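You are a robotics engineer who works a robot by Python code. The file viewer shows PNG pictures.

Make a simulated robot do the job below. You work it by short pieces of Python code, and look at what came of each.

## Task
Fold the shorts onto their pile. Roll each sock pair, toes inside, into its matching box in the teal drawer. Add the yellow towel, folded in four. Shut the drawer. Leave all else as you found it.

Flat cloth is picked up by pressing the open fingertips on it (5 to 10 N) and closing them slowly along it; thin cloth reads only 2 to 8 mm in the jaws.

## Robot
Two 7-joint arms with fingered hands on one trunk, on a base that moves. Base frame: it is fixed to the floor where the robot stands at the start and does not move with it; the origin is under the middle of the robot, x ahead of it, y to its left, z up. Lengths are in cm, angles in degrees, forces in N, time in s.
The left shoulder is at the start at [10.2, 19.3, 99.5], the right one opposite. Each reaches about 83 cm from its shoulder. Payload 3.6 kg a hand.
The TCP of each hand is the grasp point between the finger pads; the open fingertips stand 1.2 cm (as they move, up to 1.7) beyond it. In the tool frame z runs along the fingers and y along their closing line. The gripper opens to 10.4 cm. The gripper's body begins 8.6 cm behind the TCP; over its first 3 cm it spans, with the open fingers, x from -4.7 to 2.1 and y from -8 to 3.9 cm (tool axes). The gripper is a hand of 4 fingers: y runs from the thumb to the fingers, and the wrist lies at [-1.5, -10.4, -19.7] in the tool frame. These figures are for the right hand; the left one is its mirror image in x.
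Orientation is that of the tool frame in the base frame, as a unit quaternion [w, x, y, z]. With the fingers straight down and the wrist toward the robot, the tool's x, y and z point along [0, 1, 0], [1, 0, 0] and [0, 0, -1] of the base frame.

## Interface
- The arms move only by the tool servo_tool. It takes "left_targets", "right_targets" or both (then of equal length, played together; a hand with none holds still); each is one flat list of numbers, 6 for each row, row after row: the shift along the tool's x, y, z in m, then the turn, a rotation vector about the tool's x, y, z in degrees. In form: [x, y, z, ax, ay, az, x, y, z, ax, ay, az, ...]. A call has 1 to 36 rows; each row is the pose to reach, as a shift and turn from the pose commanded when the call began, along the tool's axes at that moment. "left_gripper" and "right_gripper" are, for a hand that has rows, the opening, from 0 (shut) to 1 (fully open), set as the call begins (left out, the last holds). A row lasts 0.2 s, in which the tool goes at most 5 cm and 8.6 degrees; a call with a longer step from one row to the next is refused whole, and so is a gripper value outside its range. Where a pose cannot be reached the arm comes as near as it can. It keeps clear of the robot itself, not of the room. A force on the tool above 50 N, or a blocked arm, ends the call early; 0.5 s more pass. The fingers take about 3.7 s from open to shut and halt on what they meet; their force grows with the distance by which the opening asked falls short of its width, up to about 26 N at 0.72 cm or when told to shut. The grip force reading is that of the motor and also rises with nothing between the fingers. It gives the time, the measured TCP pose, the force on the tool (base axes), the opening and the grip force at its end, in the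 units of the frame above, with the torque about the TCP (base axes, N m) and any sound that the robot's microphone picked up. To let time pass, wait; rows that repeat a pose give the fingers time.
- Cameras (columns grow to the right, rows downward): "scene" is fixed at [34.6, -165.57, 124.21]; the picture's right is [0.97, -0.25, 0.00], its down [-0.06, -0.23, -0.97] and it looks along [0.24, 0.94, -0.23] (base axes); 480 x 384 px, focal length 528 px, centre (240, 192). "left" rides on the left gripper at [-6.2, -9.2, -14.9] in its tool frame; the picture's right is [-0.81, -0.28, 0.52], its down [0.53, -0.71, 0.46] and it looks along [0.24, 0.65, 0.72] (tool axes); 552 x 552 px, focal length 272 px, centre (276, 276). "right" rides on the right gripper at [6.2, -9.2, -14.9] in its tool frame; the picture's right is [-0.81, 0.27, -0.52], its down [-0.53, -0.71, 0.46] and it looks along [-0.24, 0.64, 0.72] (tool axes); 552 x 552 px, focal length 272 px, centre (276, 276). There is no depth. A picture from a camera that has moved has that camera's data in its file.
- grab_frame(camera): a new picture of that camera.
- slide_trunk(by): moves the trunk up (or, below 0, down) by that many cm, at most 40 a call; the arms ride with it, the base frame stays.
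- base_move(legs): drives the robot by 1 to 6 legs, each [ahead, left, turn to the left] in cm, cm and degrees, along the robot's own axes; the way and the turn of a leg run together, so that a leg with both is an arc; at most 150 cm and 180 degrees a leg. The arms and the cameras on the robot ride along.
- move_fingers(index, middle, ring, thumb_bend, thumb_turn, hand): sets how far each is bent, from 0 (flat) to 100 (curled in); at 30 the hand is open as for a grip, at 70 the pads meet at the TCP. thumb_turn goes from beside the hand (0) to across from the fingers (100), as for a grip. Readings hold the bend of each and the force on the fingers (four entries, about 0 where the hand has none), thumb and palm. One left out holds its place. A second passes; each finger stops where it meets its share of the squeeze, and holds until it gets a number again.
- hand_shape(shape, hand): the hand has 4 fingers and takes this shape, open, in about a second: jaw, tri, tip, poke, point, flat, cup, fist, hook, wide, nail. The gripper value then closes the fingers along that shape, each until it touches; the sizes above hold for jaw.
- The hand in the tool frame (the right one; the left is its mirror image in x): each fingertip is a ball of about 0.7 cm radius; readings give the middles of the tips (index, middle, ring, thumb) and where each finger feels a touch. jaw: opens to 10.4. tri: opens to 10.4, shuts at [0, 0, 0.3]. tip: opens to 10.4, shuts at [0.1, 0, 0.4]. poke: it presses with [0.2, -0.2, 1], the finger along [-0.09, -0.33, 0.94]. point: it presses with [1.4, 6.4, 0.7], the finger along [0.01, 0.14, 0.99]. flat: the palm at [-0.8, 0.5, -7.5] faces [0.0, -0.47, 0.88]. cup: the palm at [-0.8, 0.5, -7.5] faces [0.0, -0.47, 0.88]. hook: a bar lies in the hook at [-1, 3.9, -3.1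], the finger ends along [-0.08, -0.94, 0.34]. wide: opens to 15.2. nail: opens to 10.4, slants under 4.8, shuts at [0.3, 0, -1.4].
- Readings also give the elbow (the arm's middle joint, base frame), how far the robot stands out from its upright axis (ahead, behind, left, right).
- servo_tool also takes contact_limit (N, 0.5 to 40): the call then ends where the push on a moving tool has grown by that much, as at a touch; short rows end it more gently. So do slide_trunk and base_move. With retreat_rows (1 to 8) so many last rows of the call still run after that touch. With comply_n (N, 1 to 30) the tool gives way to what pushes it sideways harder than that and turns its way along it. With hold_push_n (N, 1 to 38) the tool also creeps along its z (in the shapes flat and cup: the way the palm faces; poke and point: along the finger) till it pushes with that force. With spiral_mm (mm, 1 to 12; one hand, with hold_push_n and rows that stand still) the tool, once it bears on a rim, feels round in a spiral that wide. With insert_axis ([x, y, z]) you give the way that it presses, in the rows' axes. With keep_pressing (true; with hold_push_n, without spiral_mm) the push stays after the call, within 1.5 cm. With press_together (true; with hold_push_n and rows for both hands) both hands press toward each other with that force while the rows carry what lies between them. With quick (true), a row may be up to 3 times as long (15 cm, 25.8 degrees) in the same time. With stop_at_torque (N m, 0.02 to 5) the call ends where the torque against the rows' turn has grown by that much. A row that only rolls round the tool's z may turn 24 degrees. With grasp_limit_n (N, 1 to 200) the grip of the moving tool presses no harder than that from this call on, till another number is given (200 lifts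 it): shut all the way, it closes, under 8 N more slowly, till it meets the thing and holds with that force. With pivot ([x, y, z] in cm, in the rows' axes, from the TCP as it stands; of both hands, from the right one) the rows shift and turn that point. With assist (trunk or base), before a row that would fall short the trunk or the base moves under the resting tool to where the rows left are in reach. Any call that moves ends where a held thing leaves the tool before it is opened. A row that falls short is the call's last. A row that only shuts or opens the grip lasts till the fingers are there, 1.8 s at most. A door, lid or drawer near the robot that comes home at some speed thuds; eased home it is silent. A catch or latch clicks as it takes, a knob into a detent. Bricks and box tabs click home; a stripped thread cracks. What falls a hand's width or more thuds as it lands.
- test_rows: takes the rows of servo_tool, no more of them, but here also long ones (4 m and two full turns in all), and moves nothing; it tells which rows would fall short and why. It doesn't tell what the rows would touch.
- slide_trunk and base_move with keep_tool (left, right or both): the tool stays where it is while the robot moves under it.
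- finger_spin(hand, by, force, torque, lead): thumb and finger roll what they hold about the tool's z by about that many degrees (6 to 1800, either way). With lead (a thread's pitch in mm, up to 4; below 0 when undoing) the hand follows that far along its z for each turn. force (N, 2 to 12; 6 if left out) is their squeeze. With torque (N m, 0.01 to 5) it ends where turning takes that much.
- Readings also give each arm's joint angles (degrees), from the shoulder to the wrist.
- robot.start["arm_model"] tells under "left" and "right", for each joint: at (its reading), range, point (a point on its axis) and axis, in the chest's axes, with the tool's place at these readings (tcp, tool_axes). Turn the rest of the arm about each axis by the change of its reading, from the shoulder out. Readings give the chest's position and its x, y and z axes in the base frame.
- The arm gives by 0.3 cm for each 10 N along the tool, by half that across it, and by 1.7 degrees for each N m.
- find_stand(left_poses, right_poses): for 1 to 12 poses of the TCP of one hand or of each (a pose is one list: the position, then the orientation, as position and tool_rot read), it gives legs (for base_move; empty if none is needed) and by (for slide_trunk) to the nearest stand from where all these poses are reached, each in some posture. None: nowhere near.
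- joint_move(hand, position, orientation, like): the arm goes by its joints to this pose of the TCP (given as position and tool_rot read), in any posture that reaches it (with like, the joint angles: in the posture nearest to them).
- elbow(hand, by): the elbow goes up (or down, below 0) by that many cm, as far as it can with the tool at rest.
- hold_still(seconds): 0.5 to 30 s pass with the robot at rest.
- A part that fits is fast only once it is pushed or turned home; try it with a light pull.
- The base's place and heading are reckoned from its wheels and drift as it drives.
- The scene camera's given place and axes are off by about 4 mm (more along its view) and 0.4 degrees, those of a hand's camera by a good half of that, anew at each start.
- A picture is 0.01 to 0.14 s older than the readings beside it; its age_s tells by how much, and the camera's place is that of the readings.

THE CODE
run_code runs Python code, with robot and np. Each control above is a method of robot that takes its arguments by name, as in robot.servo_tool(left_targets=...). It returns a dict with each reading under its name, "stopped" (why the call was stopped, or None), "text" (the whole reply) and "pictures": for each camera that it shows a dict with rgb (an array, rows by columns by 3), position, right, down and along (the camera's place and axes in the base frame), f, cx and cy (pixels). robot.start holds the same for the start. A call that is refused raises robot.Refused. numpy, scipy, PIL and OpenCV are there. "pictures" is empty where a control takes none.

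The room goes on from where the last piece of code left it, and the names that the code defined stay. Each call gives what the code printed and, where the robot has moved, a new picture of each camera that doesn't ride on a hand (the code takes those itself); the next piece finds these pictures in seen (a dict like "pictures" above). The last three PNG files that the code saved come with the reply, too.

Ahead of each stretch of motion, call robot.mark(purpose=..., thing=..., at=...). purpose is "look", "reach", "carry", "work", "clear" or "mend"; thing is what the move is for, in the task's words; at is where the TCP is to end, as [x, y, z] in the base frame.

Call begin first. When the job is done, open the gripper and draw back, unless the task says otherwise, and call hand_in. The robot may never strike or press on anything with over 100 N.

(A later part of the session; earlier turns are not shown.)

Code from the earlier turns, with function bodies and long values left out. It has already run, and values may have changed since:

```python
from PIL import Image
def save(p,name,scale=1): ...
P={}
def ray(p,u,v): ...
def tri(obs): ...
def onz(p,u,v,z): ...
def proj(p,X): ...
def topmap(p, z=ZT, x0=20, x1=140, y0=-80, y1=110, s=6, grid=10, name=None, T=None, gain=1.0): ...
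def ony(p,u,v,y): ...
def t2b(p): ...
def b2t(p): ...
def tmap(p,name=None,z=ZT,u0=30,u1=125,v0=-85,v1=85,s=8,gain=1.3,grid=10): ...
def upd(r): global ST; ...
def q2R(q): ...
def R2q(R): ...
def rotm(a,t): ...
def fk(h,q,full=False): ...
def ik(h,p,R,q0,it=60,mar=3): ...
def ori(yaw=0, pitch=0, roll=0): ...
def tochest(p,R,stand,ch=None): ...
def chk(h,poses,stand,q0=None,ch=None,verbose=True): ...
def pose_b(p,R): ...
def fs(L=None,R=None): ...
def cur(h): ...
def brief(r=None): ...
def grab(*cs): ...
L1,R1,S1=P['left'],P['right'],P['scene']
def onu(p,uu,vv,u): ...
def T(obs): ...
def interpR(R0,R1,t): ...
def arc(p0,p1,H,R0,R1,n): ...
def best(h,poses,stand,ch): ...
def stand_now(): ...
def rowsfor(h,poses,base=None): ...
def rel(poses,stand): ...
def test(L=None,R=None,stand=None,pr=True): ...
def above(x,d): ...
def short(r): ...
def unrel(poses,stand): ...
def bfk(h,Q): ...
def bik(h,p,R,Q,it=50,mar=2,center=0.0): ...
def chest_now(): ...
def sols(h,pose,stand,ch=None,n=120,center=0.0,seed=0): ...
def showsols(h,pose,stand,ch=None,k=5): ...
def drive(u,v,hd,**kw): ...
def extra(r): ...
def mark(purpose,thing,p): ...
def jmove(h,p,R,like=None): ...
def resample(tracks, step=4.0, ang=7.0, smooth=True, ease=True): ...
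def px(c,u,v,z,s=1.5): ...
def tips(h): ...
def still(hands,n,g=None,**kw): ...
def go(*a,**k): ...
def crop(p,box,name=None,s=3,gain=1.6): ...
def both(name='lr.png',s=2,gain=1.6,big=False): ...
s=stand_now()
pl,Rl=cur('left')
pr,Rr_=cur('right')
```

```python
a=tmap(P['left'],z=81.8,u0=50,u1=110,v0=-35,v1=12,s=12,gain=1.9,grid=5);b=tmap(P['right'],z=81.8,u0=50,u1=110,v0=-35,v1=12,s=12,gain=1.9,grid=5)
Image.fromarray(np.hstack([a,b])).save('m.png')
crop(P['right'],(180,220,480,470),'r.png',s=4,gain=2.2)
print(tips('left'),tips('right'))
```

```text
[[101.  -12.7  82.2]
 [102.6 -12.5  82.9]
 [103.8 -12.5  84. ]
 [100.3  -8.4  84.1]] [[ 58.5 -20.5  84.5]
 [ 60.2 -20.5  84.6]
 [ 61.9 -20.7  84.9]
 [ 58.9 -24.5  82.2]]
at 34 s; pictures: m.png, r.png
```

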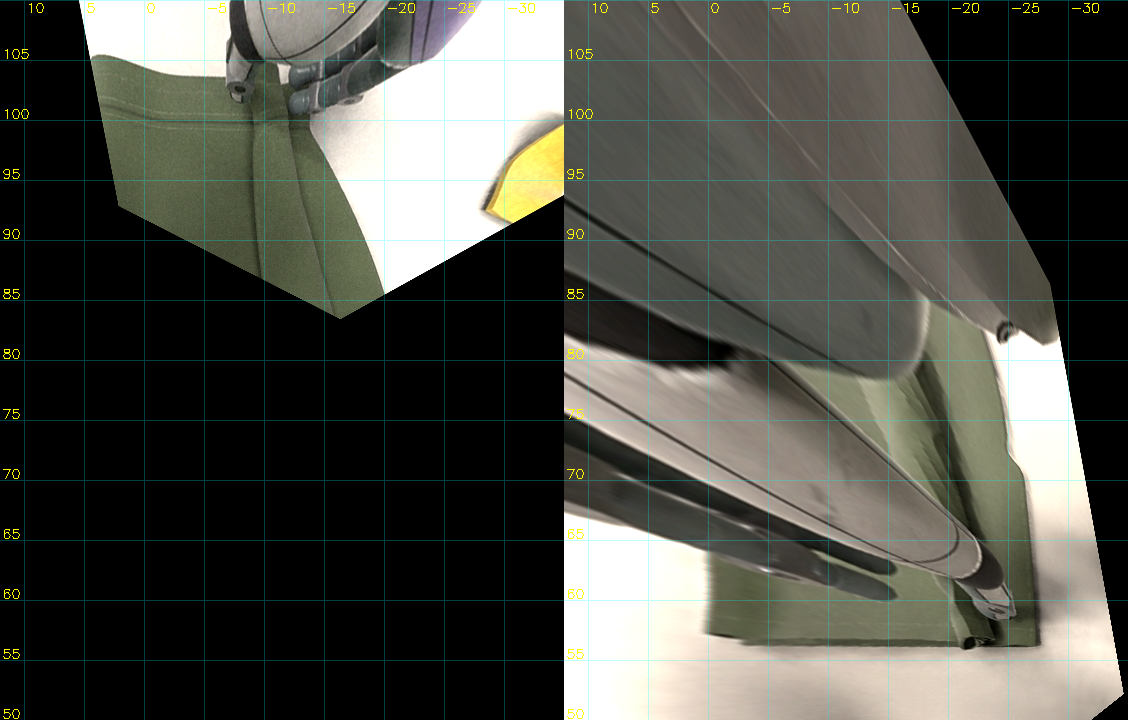

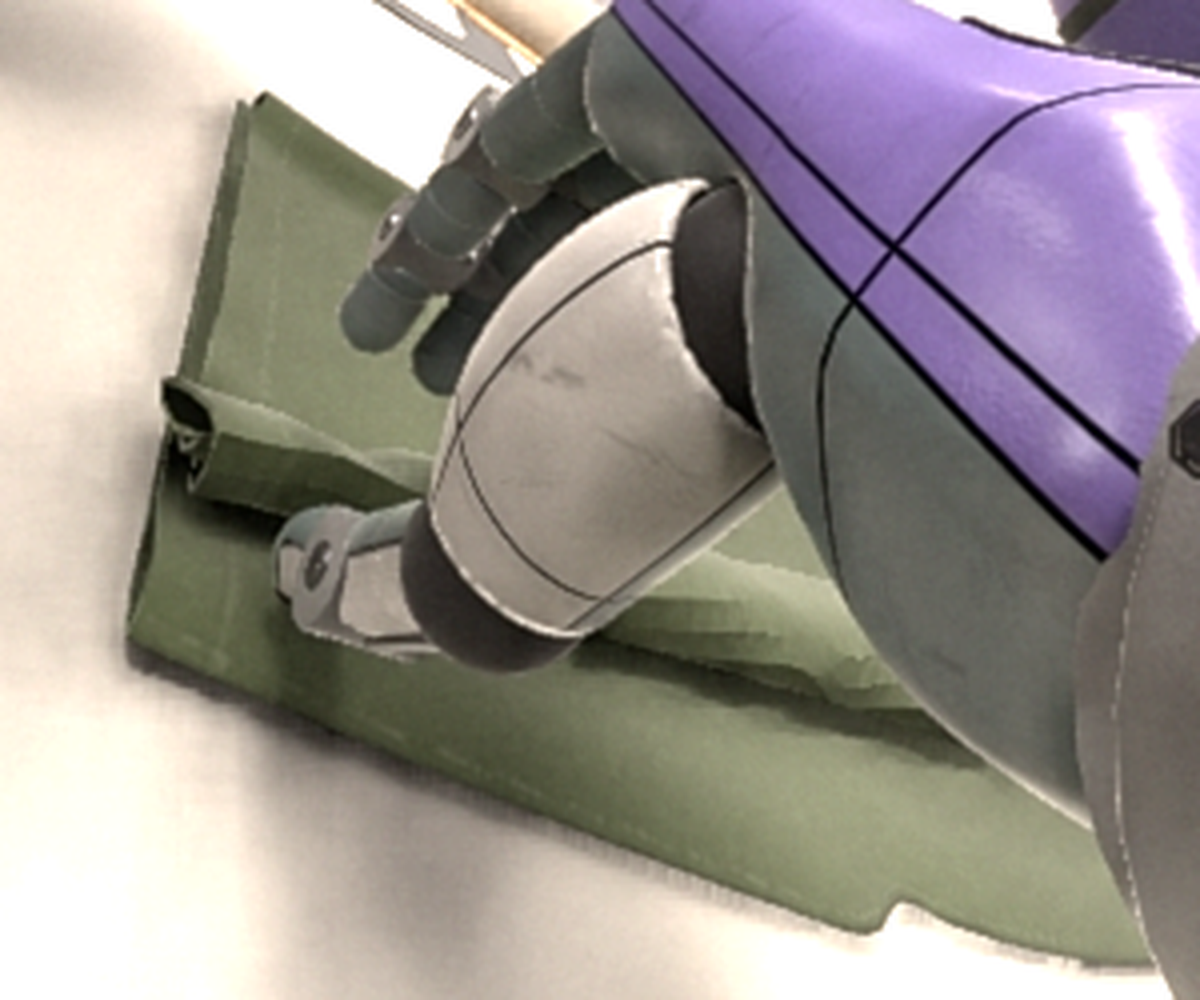

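```python
mark('mend','shorts',[82,-22,82.3])
oL=ori(-80,-10,8);oR=ori(85,10,0)
Ls=[([99,-7,87.5],ori(-82,-15,22)),([92,-4.5,86],oL),([90,-6,82.1],oL)]
Rs=[([62,-19,88],ori(88,25)),([71,-8.5,86],oR),([73,-9,82.1],oR)]
print(short(test(Ls+[([90,-20,82.1],oL)],Rs+[([73,-24,82.1],oR)],pr=False)))
r=go(L=Ls,R=Rs,gl=0.04,gr=0.04,step=3)
print(tips('left'),tips('right'))
both(big=True)
```

```text
every row is in reach
   >> left joints allow a turn about the tool's z of: [40.0, -110.0]
   >> right joints allow a turn about the tool's z of: [150.0, -140.0]
t=36.6 stopped=None
 l p=[90. -6. 82.] y=[ 0.19 -0.97 -0.17] z=[ 0.1   0.19 -0.98] F=[ 0.1 -0.3 -0.1] gap=0.30 grip=0.0 ff=[0.0, 0.0, 0.1, 0.1, 0.0, 0.0] q=[ 83  26 -60  71  67 -65 -38]
 r p=[73.1 -9.  82.1] y=[0.09 0.98 0.18] z=[ 0.01  0.18 -0.98] F=[-0.2  0.   0.1] gap=0.38 grip=0.0 ff=[0.0, 0.0, 0.0, 0.0, 0.0, 0.0] q=[ 76  30 -69  94  90 -55 -50]
[[89.6 -6.9 81.4]
 [91.3 -6.7 81.6]
 [92.8 -6.4 82.2]
 [89.9 -5.1 81.9]] [[72.5 -8.  82. ]
 [74.2 -8.2 81.9]
 [76.  -8.3 82.2]
 [73.  -9.9 81.7]]
at 37 s; pictures: scene, lr.png
```

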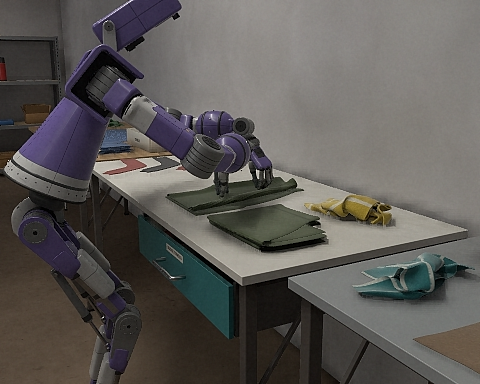

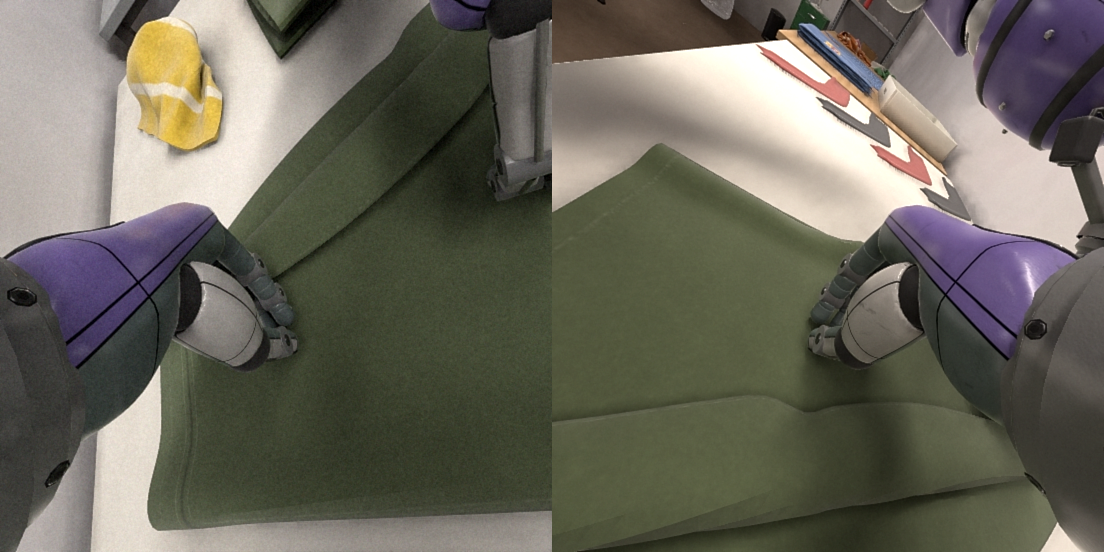

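```python
r=go(L=[([90,-15,82.1],oL),([90,-20,82.6],oL)],R=[([73,-18.5,82.0],oR),([73,-24,82.5],oR)],step=1.3,smooth=False)
both(big=True)
```

```text
>> left joints allow a turn about the tool's z of: [10.0, -110.0]
   >> right joints allow a turn about the tool's z of: [150.0, -130.0]
t=39.8 stopped=None
 l p=[ 90.  -20.   82.7] y=[ 0.19 -0.97 -0.17] z=[ 0.11  0.19 -0.98] F=[-0.5  0.4 -0.1] gap=0.30 grip=0.0 ff=[0.1, 0.0, 0.0, 0.0, 0.0, 0.0] q=[ 89   3 -62  49  61 -62 -35]
 r p=[ 72.9 -24.   82.6] y=[0.09 0.98 0.17] z=[ 0.02  0.17 -0.99] F=[-0.1  0.1 -0.1] gap=0.38 grip=0.0 ff=[0.1, 0.0, 0.0, 0.1, 0.0, 0.1] q=[ 73  46 -61  89 105 -64 -71]
at 40 s; pictures: scene, lr.png
```

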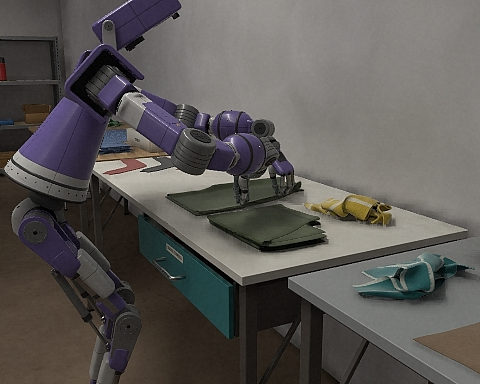

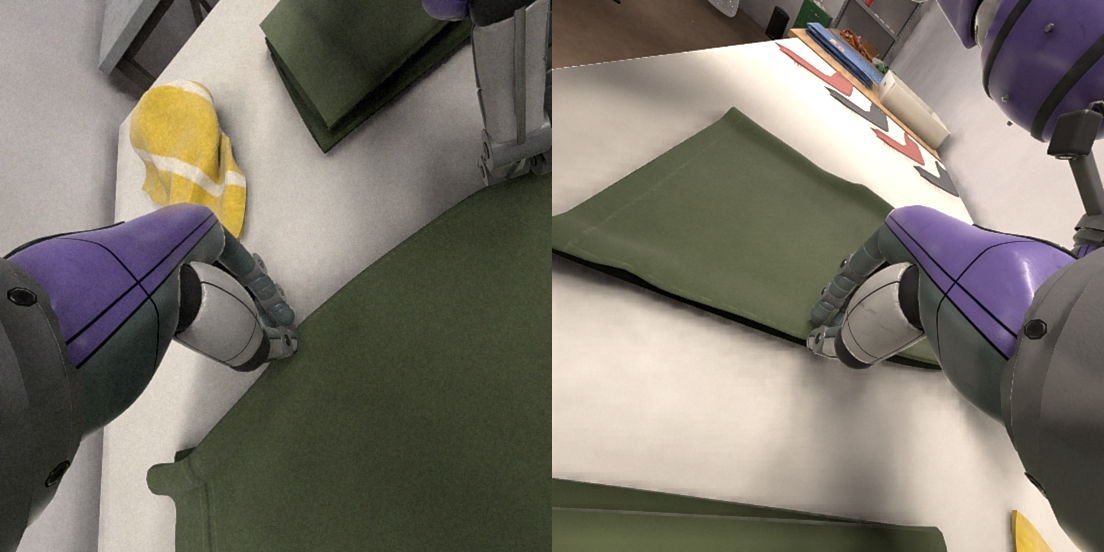

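```python
mark('reach','shorts',[79,-20,90])
o0=ori(0)
Ls=[([88,-15,88],ori(-65,-5,5)),([79,2.5,92],ori(-10))]
Rs=[([74,-24,88],ori(65,5)),([79,-20,92],ori(0))]
r=go(L=Ls,R=Rs,gl=0.6,gr=0.6)
both(big=True)
a=tmap(P['left'],z=81.0,u0=50,u1=110,v0=-35,v1=12,s=12,gain=1.9,grid=5);b=tmap(P['right'],z=81.0,u0=50,u1=110,v0=-35,v1=12,s=12,gain=1.9,grid=5)
Image.fromarray(np.hstack([a,b])).save('m.png')
grab('scene');crop(P['scene'],(140,140,360,270),'scene.png',s=5,gain=1.4)
```

```text
>> left joints allow a turn about the tool's z of: [230.0, -30.0]
   >> right joints allow a turn about the tool's z of: [120.0, -210.0]
t=43.0 stopped=None
 l p=[78.9  2.5 92.1] y=[ 0.99 -0.17  0.  ] z=[ 0.    0.01 -1.  ] F=[-0.5 -0.1 -0.1] gap=6.19 grip=0.0 ff=[0.0, 0.1, 0.0, 0.0, 0.1, 0.0] q=[ 67  48 -48 128  33 -91  59]
 r p=[ 79.  -20.   92.1] y=[ 1.   -0.01  0.01] z=[ 0.01 -0.   -1.  ] F=[-0.2  0.1 -0.3] gap=6.16 grip=0.0 ff=[0.0, 0.0, 0.0, 0.0, 0.0, 0.0] q=[ 82  35 -64 116  35 -86  58]
at 43 s; pictures: scene, lr.png, m.png, scene.png
```

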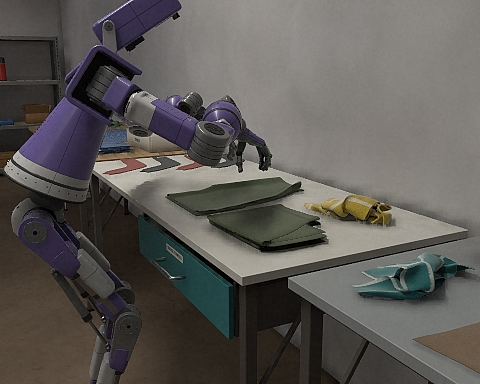

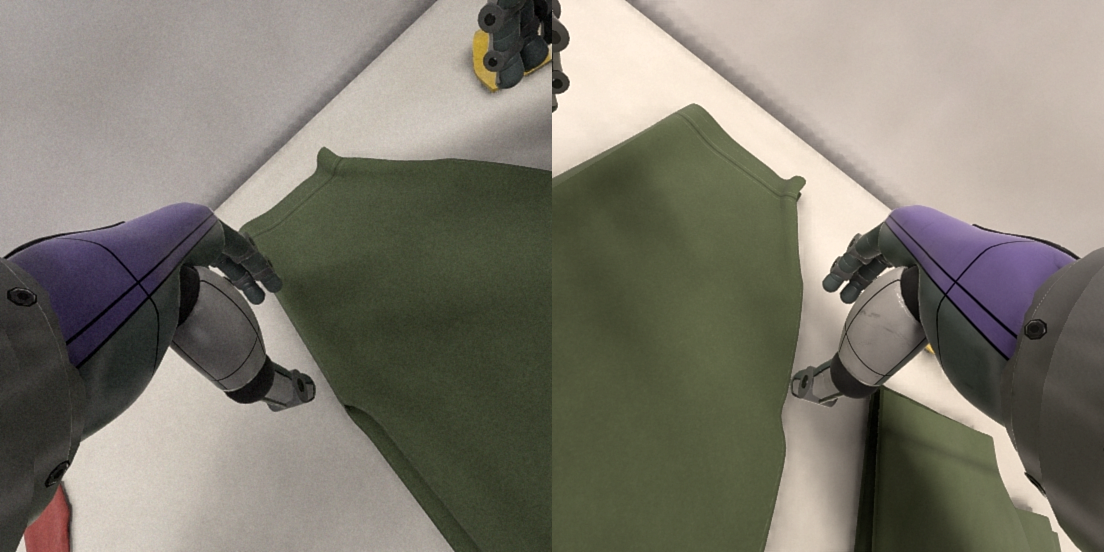

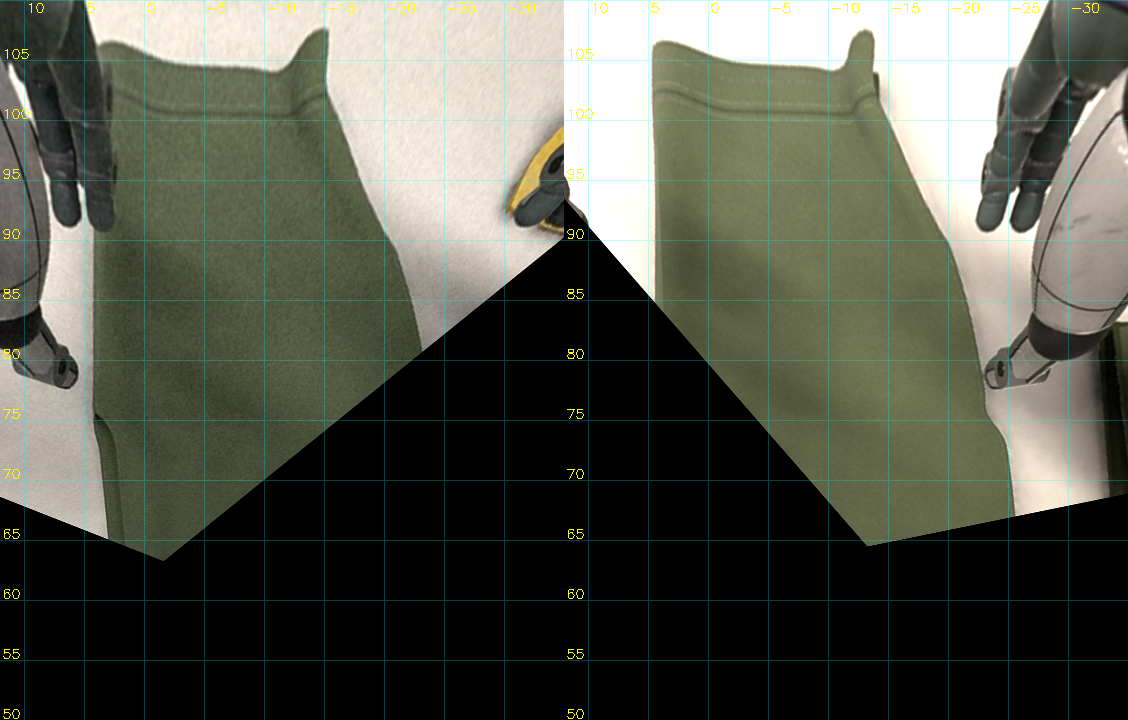

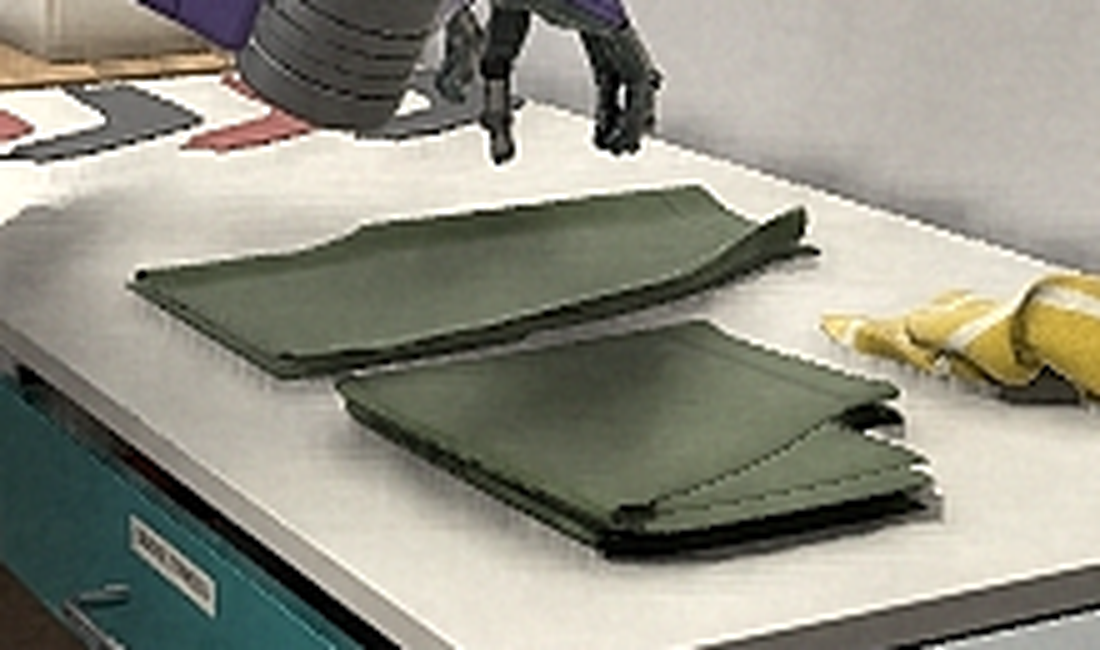

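```python
mark('reach','shorts',[79,-20.4,81.6])
r=go(L=[([79.2,1.8,82.4],ori(-3))],R=[([79.2,-20.4,82.4],ori(3))],step=2.5,show=False)
r=still(['left','right'],5,hold_push_n=9);brief();print(tips('left'),tips('right'))
mark('work','shorts',[79,-20.4,81.6])
r=still(['left','right'],13,g=0,hold_push_n=9);brief();print(tips('left'),tips('right'))
both()
grab('scene');crop(P['scene'],(140,140,360,270),'scene.png',s=5,gain=1.4)
```

```text
>> left joints allow a turn about the tool's z of: [230.0, -40.0]
   >> right joints allow a turn about the tool's z of: [130.0, -190.0]
   >> left_mean force: [-0.07, 0.08, 3.41]
   >> right_mean force: [-0.26, -0.72, 4.88]
   >> left joints allow a turn about the tool's z of: [230.0, -50.0]
   >> right joints allow a turn about the tool's z of: [70.0, -160.0]
t=46.0 stopped=None
 l p=[79.2  1.7 81.5] y=[ 1.   -0.05  0.01] z=[ 0.01  0.   -1.  ] F=[-0.3  0.2  6.2] gap=6.27 grip=0.1 ff=[0.0, 0.1, 0.1, 0.0, 0.1, 0.0] q=[ 58  43 -55 118  16 -82  66]
 r p=[ 79.2 -20.4  81.4] y=[1.   0.06 0.  ] z=[ 0.  0. -1.] F=[-1.  -1.3  9.2] gap=6.19 grip=0.0 ff=[0.0, 0.1, 0.0, 0.0, 0.1, 0.0] q=[ 73  35 -69 106  26 -70  54]
[[83.   1.  81.1]
 [83.   2.7 81.1]
 [83.2  4.2 81.6]
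 [75.3  1.9 81.2]] [[ 82.9 -19.6  81. ]
 [ 83.  -21.2  81. ]
 [ 83.2 -22.9  81.4]
 [ 75.2 -20.6  81. ]]
   >> left_mean force: [1.67, -0.09, 9.21]
   >> right_mean force: [0.49, 1.04, 8.89]
   >> left joints allow a turn about the tool's z of: [230.0, -50.0]
   >> right joints allow a turn about the tool's z of: [70.0, -160.0]
t=52.1 stopped=None
 l p=[79.4  1.7 81.6] y=[ 1.   -0.05  0.  ] z=[ 0. -0. -1.] F=[ 1.1 -0.5 10.1] gap=0.00 grip=26.2 ff=[0.0, 0.0, 0.0, 0.1, 0.0, 0.0] q=[ 58  43 -55 118  17 -82  66]
 r p=[ 79.2 -20.3  81.5] y=[1.   0.06 0.  ] z=[ 0.  0. -1.] F=[0.8 1.1 8.3] gap=0.00 grip=26.2 ff=[0.0, 0.0, 0.0, 0.0, 0.0, 0.1] q=[ 73  35 -69 106  26 -70  54]
[[79.4  1.  81.2]
 [79.5  2.6 81.2]
 [79.7  4.5 81.5]
 [77.7  1.9 81.3]] [[ 79.5 -19.7  81.1]
 [ 79.4 -21.2  81.2]
 [ 79.2 -23.   81.4]
 [ 77.5 -20.3  81.3]]
at 52 s; pictures: scene, lr.png, scene.png
```

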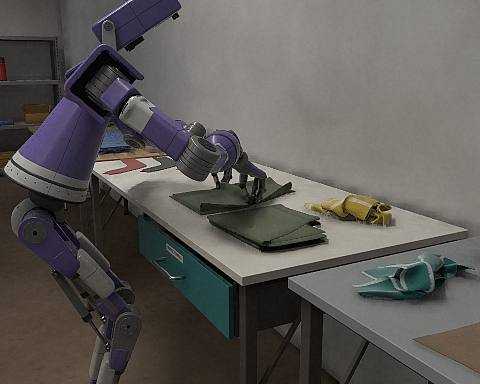

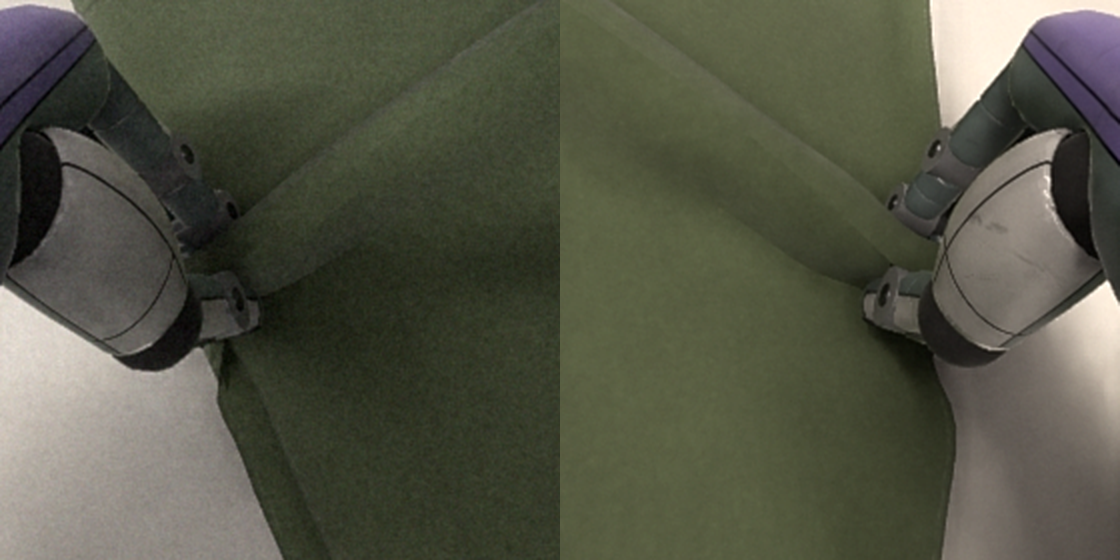

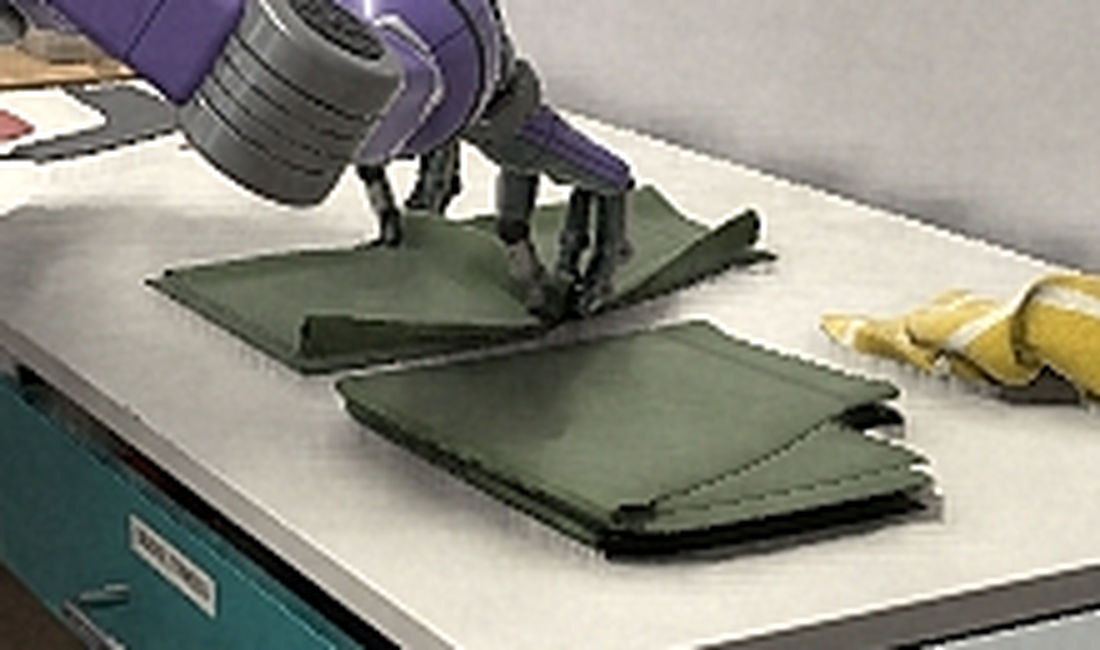

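```python
mark('carry','shorts',[79,-20.4,108])
r=go(L=[([79,1.8,83],ori(-3)),([78,2.0,92],ori(-3,5))],R=[([79,-20.4,83],ori(3)),([78,-20.6,92],ori(3,5))],step=2)
grab('scene');crop(P['scene'],(140,120,360,270),'scene.png',s=5,gain=1.4)
```

```text
>> left joints allow a turn about the tool's z of: [250.0, -20.0]
   >> right joints allow a turn about the tool's z of: [110.0, -220.0]
t=54.0 stopped=None
 l p=[77.8  1.8 91.5] y=[ 1.   -0.05  0.08] z=[ 0.08 -0.   -1.  ] F=[-0.  -5.7 -0.7] gap=0.00 grip=26.0 ff=[0.0, 0.1, 0.0, 0.0, 0.0, 0.0] q=[ 64  46 -51 133  22 -96  67]
 r p=[ 77.9 -20.5  91.4] y=[1.   0.06 0.08] z=[ 0.08  0.   -1.  ] F=[-0.1  5.3 -1.1] gap=0.00 grip=25.8 ff=[0.1, 0.1, 0.0, 0.0, 0.0, 0.0] q=[ 79  39 -64 121  30 -81  57]
at 54 s; pictures: scene, scene.png
```

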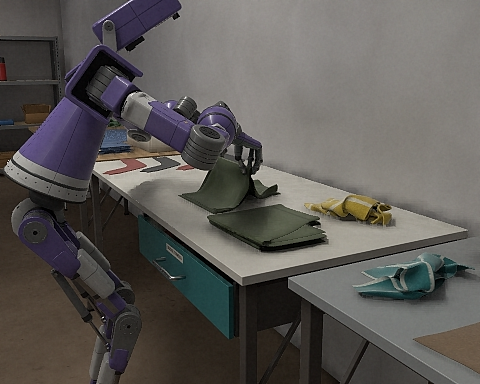

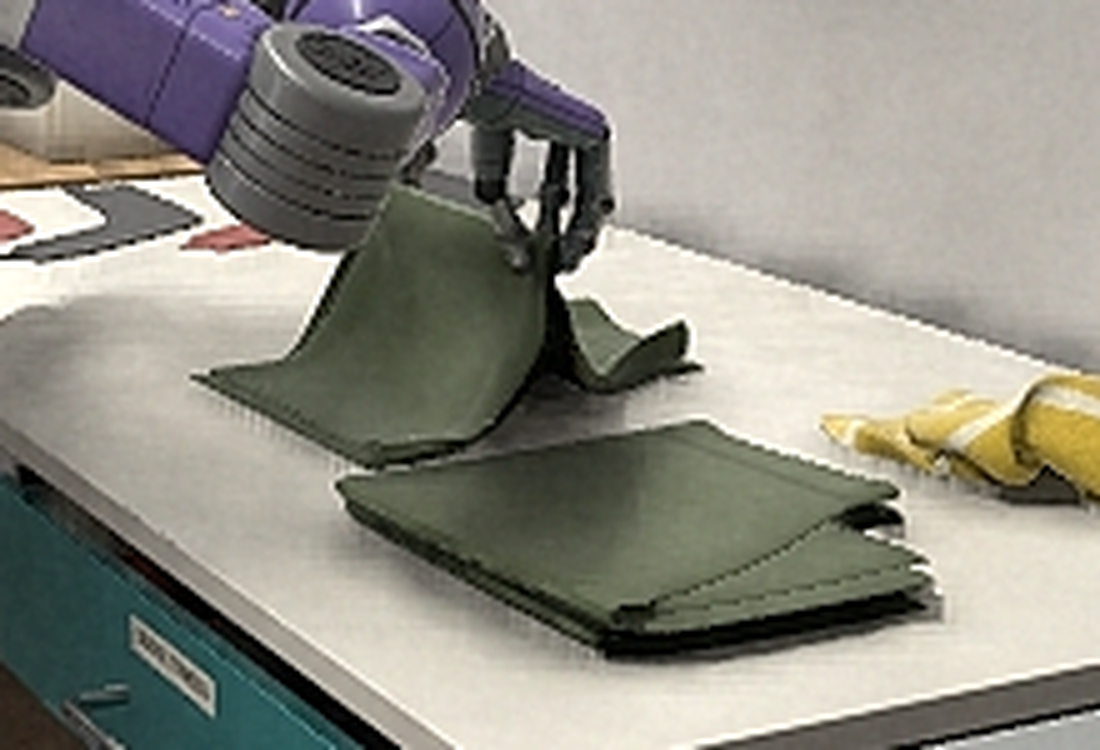

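```python
sP=(11,-47,4)
def pair(c,z,yaw,pitch,w=22.0):
    d=np.array([-np.sin(np.radians(yaw)),np.cos(np.radians(yaw)),0]);c=np.array([c[0],c[1],z],float)
    return (c+d*w/2,ori(yaw-3,pitch)),(c-d*w/2,ori(yaw+3,pitch))
way=[pair((80,-46.5),109,4,25),pair((80,-46.5),103,4,25),pair((68,-47.5),94,4,35),pair((58,-48),85,4,40)]
print(short(test([w[0] for w in way],[w[1] for w in way],sP,pr=False)))
a,b=pair((82,-11),100,-3,15,21.9);c,d=pair((86,-13),110,-8,25,21.9)
r=go(L=[a,c],R=[b,d],step=3)
drive(*sP);brief()
both(big=True)
grab('scene');crop(P['scene'],(100,40,380,300),'scene.png',s=4,gain=1.4)
```

```text
every row is in reach
   >> left joints allow a turn about the tool's z of: [230.0, -30.0]
   >> right joints allow a turn about the tool's z of: [40.0, -220.0]
t=56.2 stopped=None
 l p=[ 87.6  -2.1 109.9] y=[ 0.89 -0.18  0.41] z=[ 0.41 -0.08 -0.91] F=[-0.4 -2.2 -1.3] gap=0.00 grip=25.9 ff=[0.0, 0.1, 0.0, 0.0, 0.0, 0.0] q=[ 86  39 -44 124  26 -93  53]
 r p=[ 84.5 -24.1 110. ] y=[ 0.9  -0.08  0.42] z=[ 0.42 -0.04 -0.91] F=[ 0.6  2.2 -1.5] gap=0.00 grip=26.3 ff=[0.0, 0.1, 0.1, 0.0, 0.1, 0.0] q=[ 93  38 -54 121  28 -88  58]
stand [ 10.7 -47.7   4.1] None
t=60.4 stopped=None
 l p=[ 66.5 -30.3 109.9] y=[0.91 0.05 0.42] z=[ 0.41  0.03 -0.91] F=[ 0.1 -2.4 -1.4] gap=0.00 grip=25.5 ff=[0.1, 0.0, 0.0, 0.1, 0.1, 0.0] q=[ 86  39 -44 124  26 -93  53]
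 r p=[ 69.  -52.4 110. ] y=[0.89 0.14 0.42] z=[ 0.42  0.07 -0.91] F=[-0.1  2.4 -1.5] gap=0.00 grip=26.6 ff=[0.0, 0.0, 0.1, 0.0, 0.0, 0.0] q=[ 93  38 -54 121  28 -88  58]
at 61 s; pictures: scene, lr.png, scene.png
```

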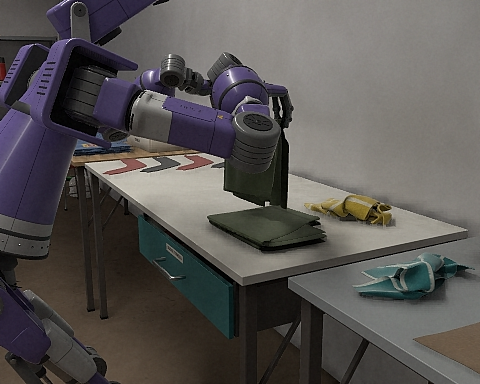

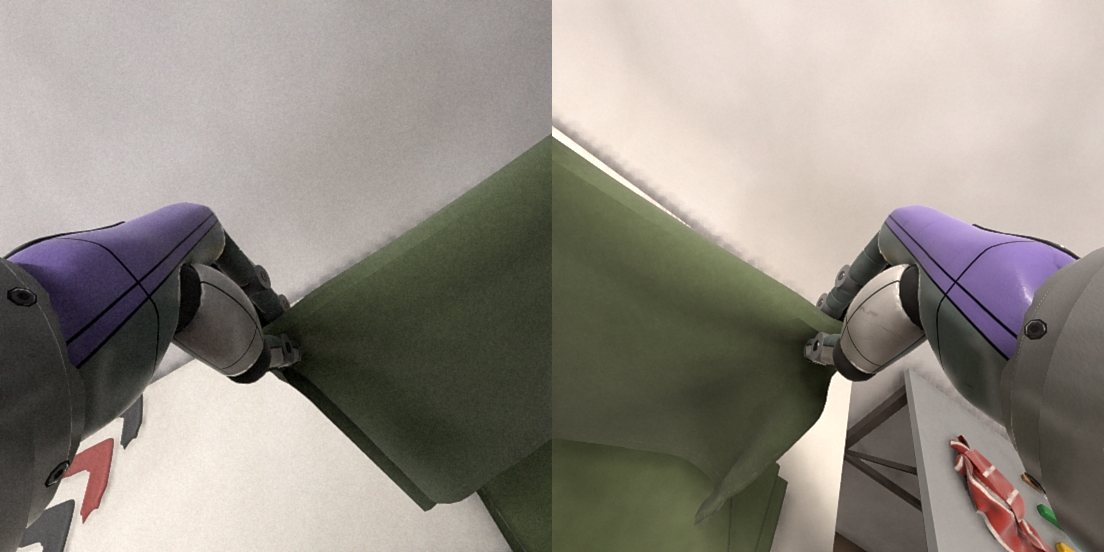

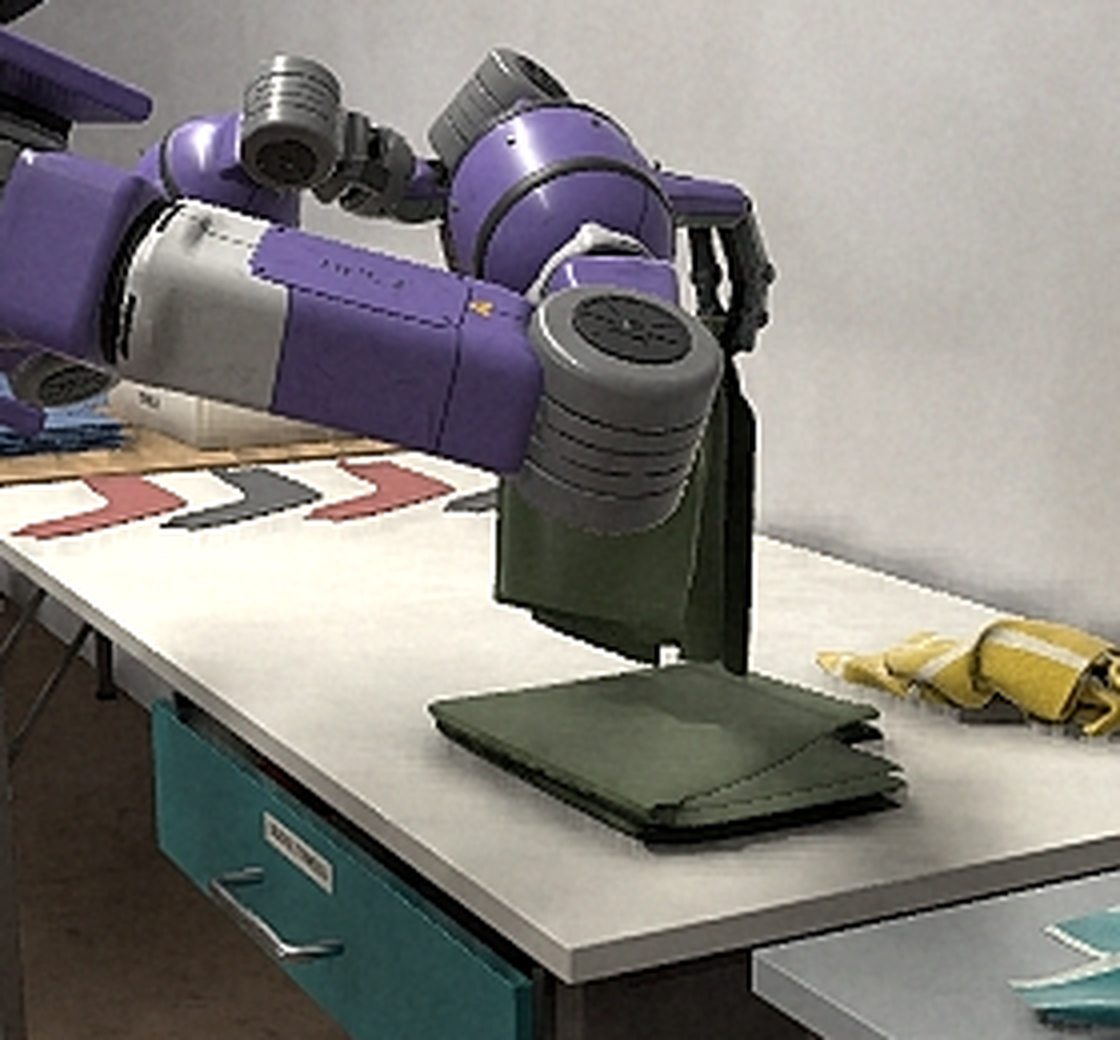

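```python
crop(P['right'],(0,300,330,552),'r.png',s=3,gain=2.0)
a=tmap(P['left'],z=82.6,u0=50,u1=125,v0=-85,v1=-20,s=9,gain=1.9,grid=5);b=tmap(P['right'],z=82.6,u0=50,u1=125,v0=-85,v1=-20,s=9,gain=1.9,grid=5)
Image.fromarray(np.hstack([a,b])).save('m.png')
print('table right edge',px('right',852-552,381,80,1),px('right',836-552,550,80,1))
print('pile left edge',px('left',478,493,82.6,1),px('left',512,550,82.6,1))
print('hem corner R',T([(P['right'],697-552,523),(P['scene'],100+660/4,40+660/4)]))
print('hem inner',T([(P['left'],428,510),(P['scene'],100+497/4,40+598/4)]))
```

```text
table right edge [105.  -74.6  80. ] [ 73.8 -75.   80. ]
pile left edge [ 65.3 -34.8  82.6] [ 61.2 -35.1  82.6]
hem corner R (array([ 64.5, -54.3,  89.1]), [0.91, 0.91])
hem inner (array([ 63.2, -30.8,  88.2]), [0.07, 0.07])
at 61 s; pictures: r.png, m.png
```

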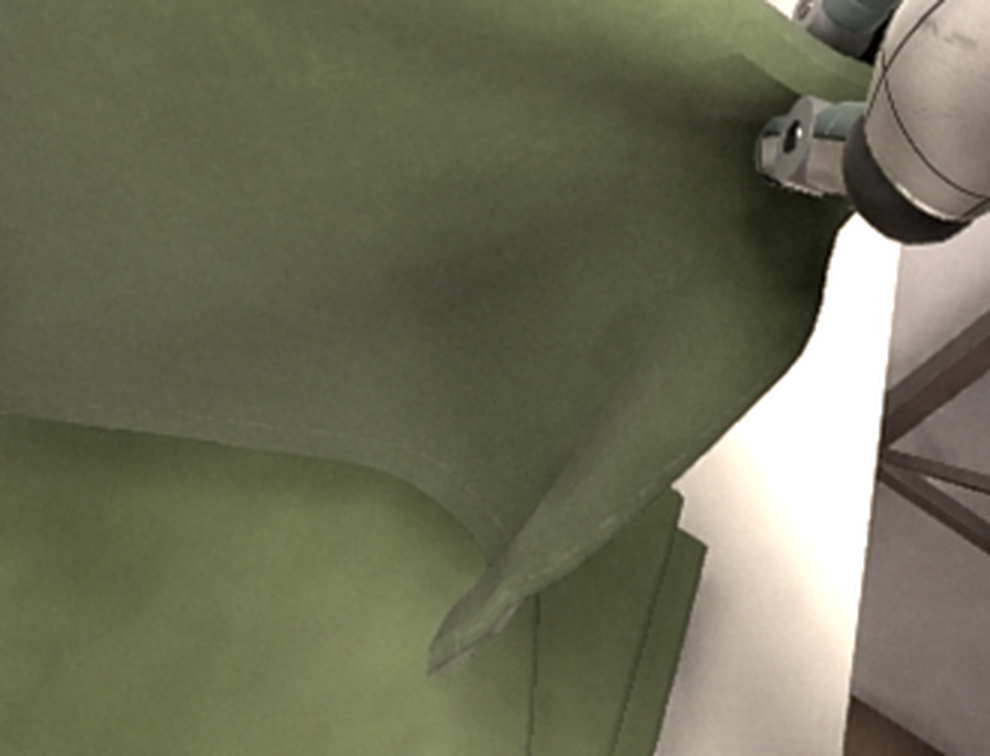

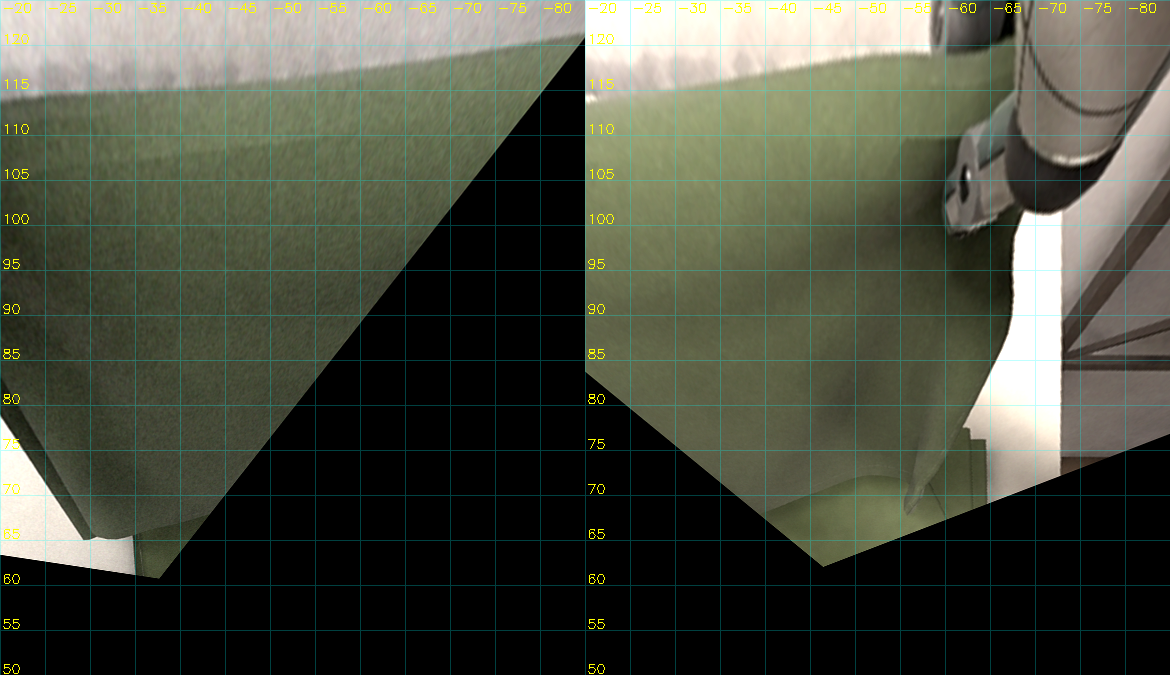

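```python
print(px(R1,448,343,82.6),px('right',681/3,300+490/3,82.6,1))
mark('carry','shorts',[59.5,-60,85.5])
way=[pair((80,-50),110,4,25,21.9),pair((85,-51.5),105.5,4,25,21.9),pair((81,-49.0),102,4,27,21.9),pair((76,-47.6),98.5,4.3,30,21.9)]
r=go(L=[w[0] for w in way],R=[w[1] for w in way],step=2.5)
both(big=True)
grab('scene');crop(P['scene'],(140,100,380,280),'scene.png',s=5,gain=1.5)
```

```text
[ 77.2 -61.8  82.6] [ 77.6 -62.5  82.6]
   >> left joints allow a turn about the tool's z of: [210.0, -160.0]
   >> right joints allow a turn about the tool's z of: [190.0, -210.0]
t=64.2 stopped=None
 l p=[ 75.2 -36.7  98.5] y=[0.87 0.02 0.5 ] z=[ 0.5   0.01 -0.87] F=[ 0.  -1.1 -1.2] gap=0.00 grip=26.0 ff=[0.1, 0.0, 0.0, 0.1, 0.0, 0.0] q=[ 77  27 -55 103   3 -69  57]
 r p=[ 76.8 -58.4  98.6] y=[0.86 0.11 0.5 ] z=[ 0.5   0.06 -0.86] F=[ 0.3  0.  -0.6] gap=0.00 grip=26.3 ff=[0.0, 0.0, 0.0, 0.1, 0.0, 0.1] q=[ 76  43 -53 107  12 -60  57]
at 64 s; pictures: scene, lr.png, scene.png
```

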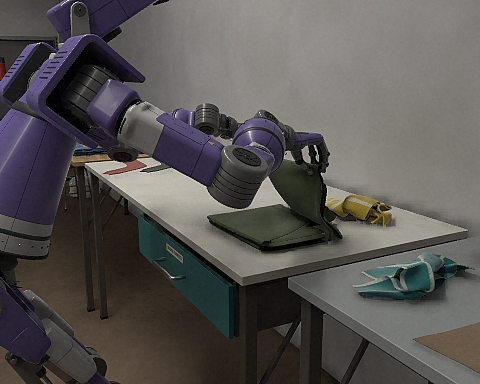

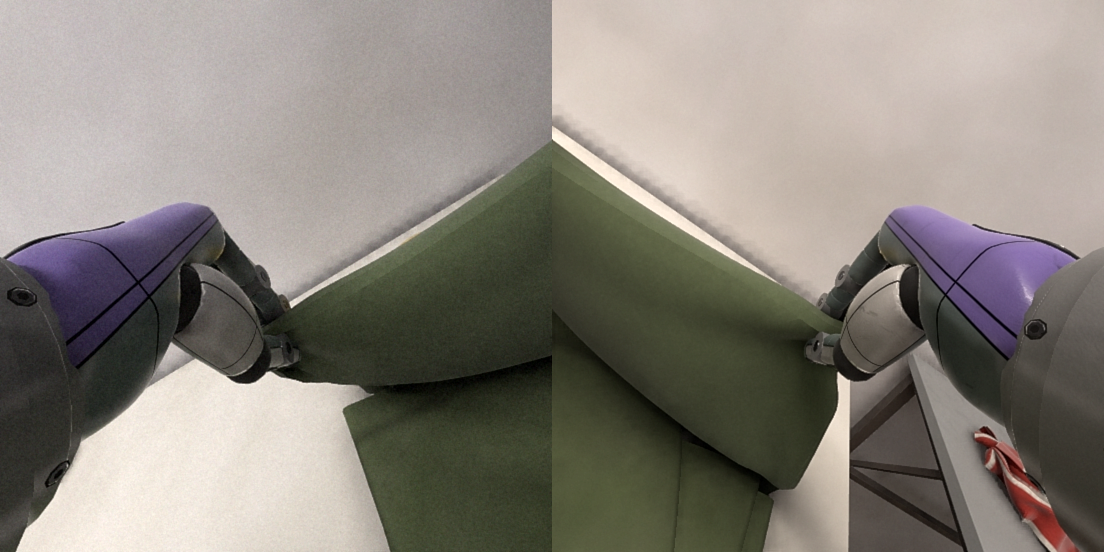

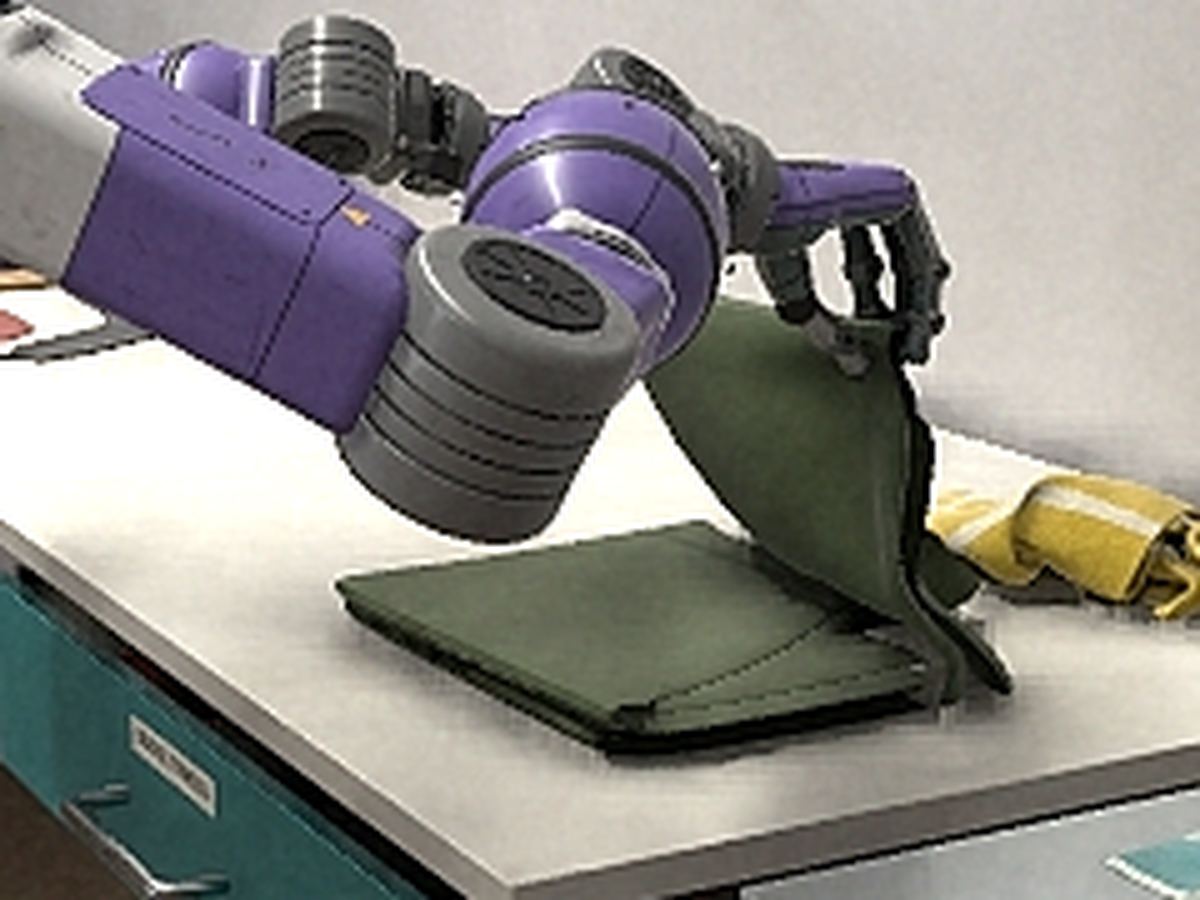

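```python
way=[pair((70,-47.9),96.5,4.4,33,21.8),pair((63,-48.4),91,4.4,38,21.8),pair((59.6,-48.7),85.6,4.4,42,21.8)]
r=go(L=[w[0] for w in way],R=[w[1] for w in way],step=2.2)
both(big=True)
grab('scene');crop(P['scene'],(140,120,380,280),'scene.png',s=5,gain=1.5)
```

```text
>> left joints allow a turn about the tool's z of: [130.0, -130.0]
   >> right joints allow a turn about the tool's z of: [150.0, -100.0]
t=67.1 stopped=None
 l p=[ 58.8 -37.9  85.7] y=[0.74 0.02 0.67] z=[ 0.67  0.02 -0.74] F=[ 1.7 -0.3  0.9] gap=0.00 grip=26.1 ff=[0.0, 0.0, 0.1, 0.0, 0.0, 0.0] q=[ 47  36 -68 120 -46 -70  83]
 r p=[ 60.5 -59.7  85.6] y=[0.73 0.1  0.67] z=[ 0.67  0.09 -0.74] F=[1.6 0.1 2. ] gap=0.00 grip=25.9 ff=[0.0, 0.1, 0.0, 0.0, 0.0, 0.0] q=[ 37  52 -56 124 -45 -56  90]
at 67 s; pictures: scene, lr.png, scene.png
```

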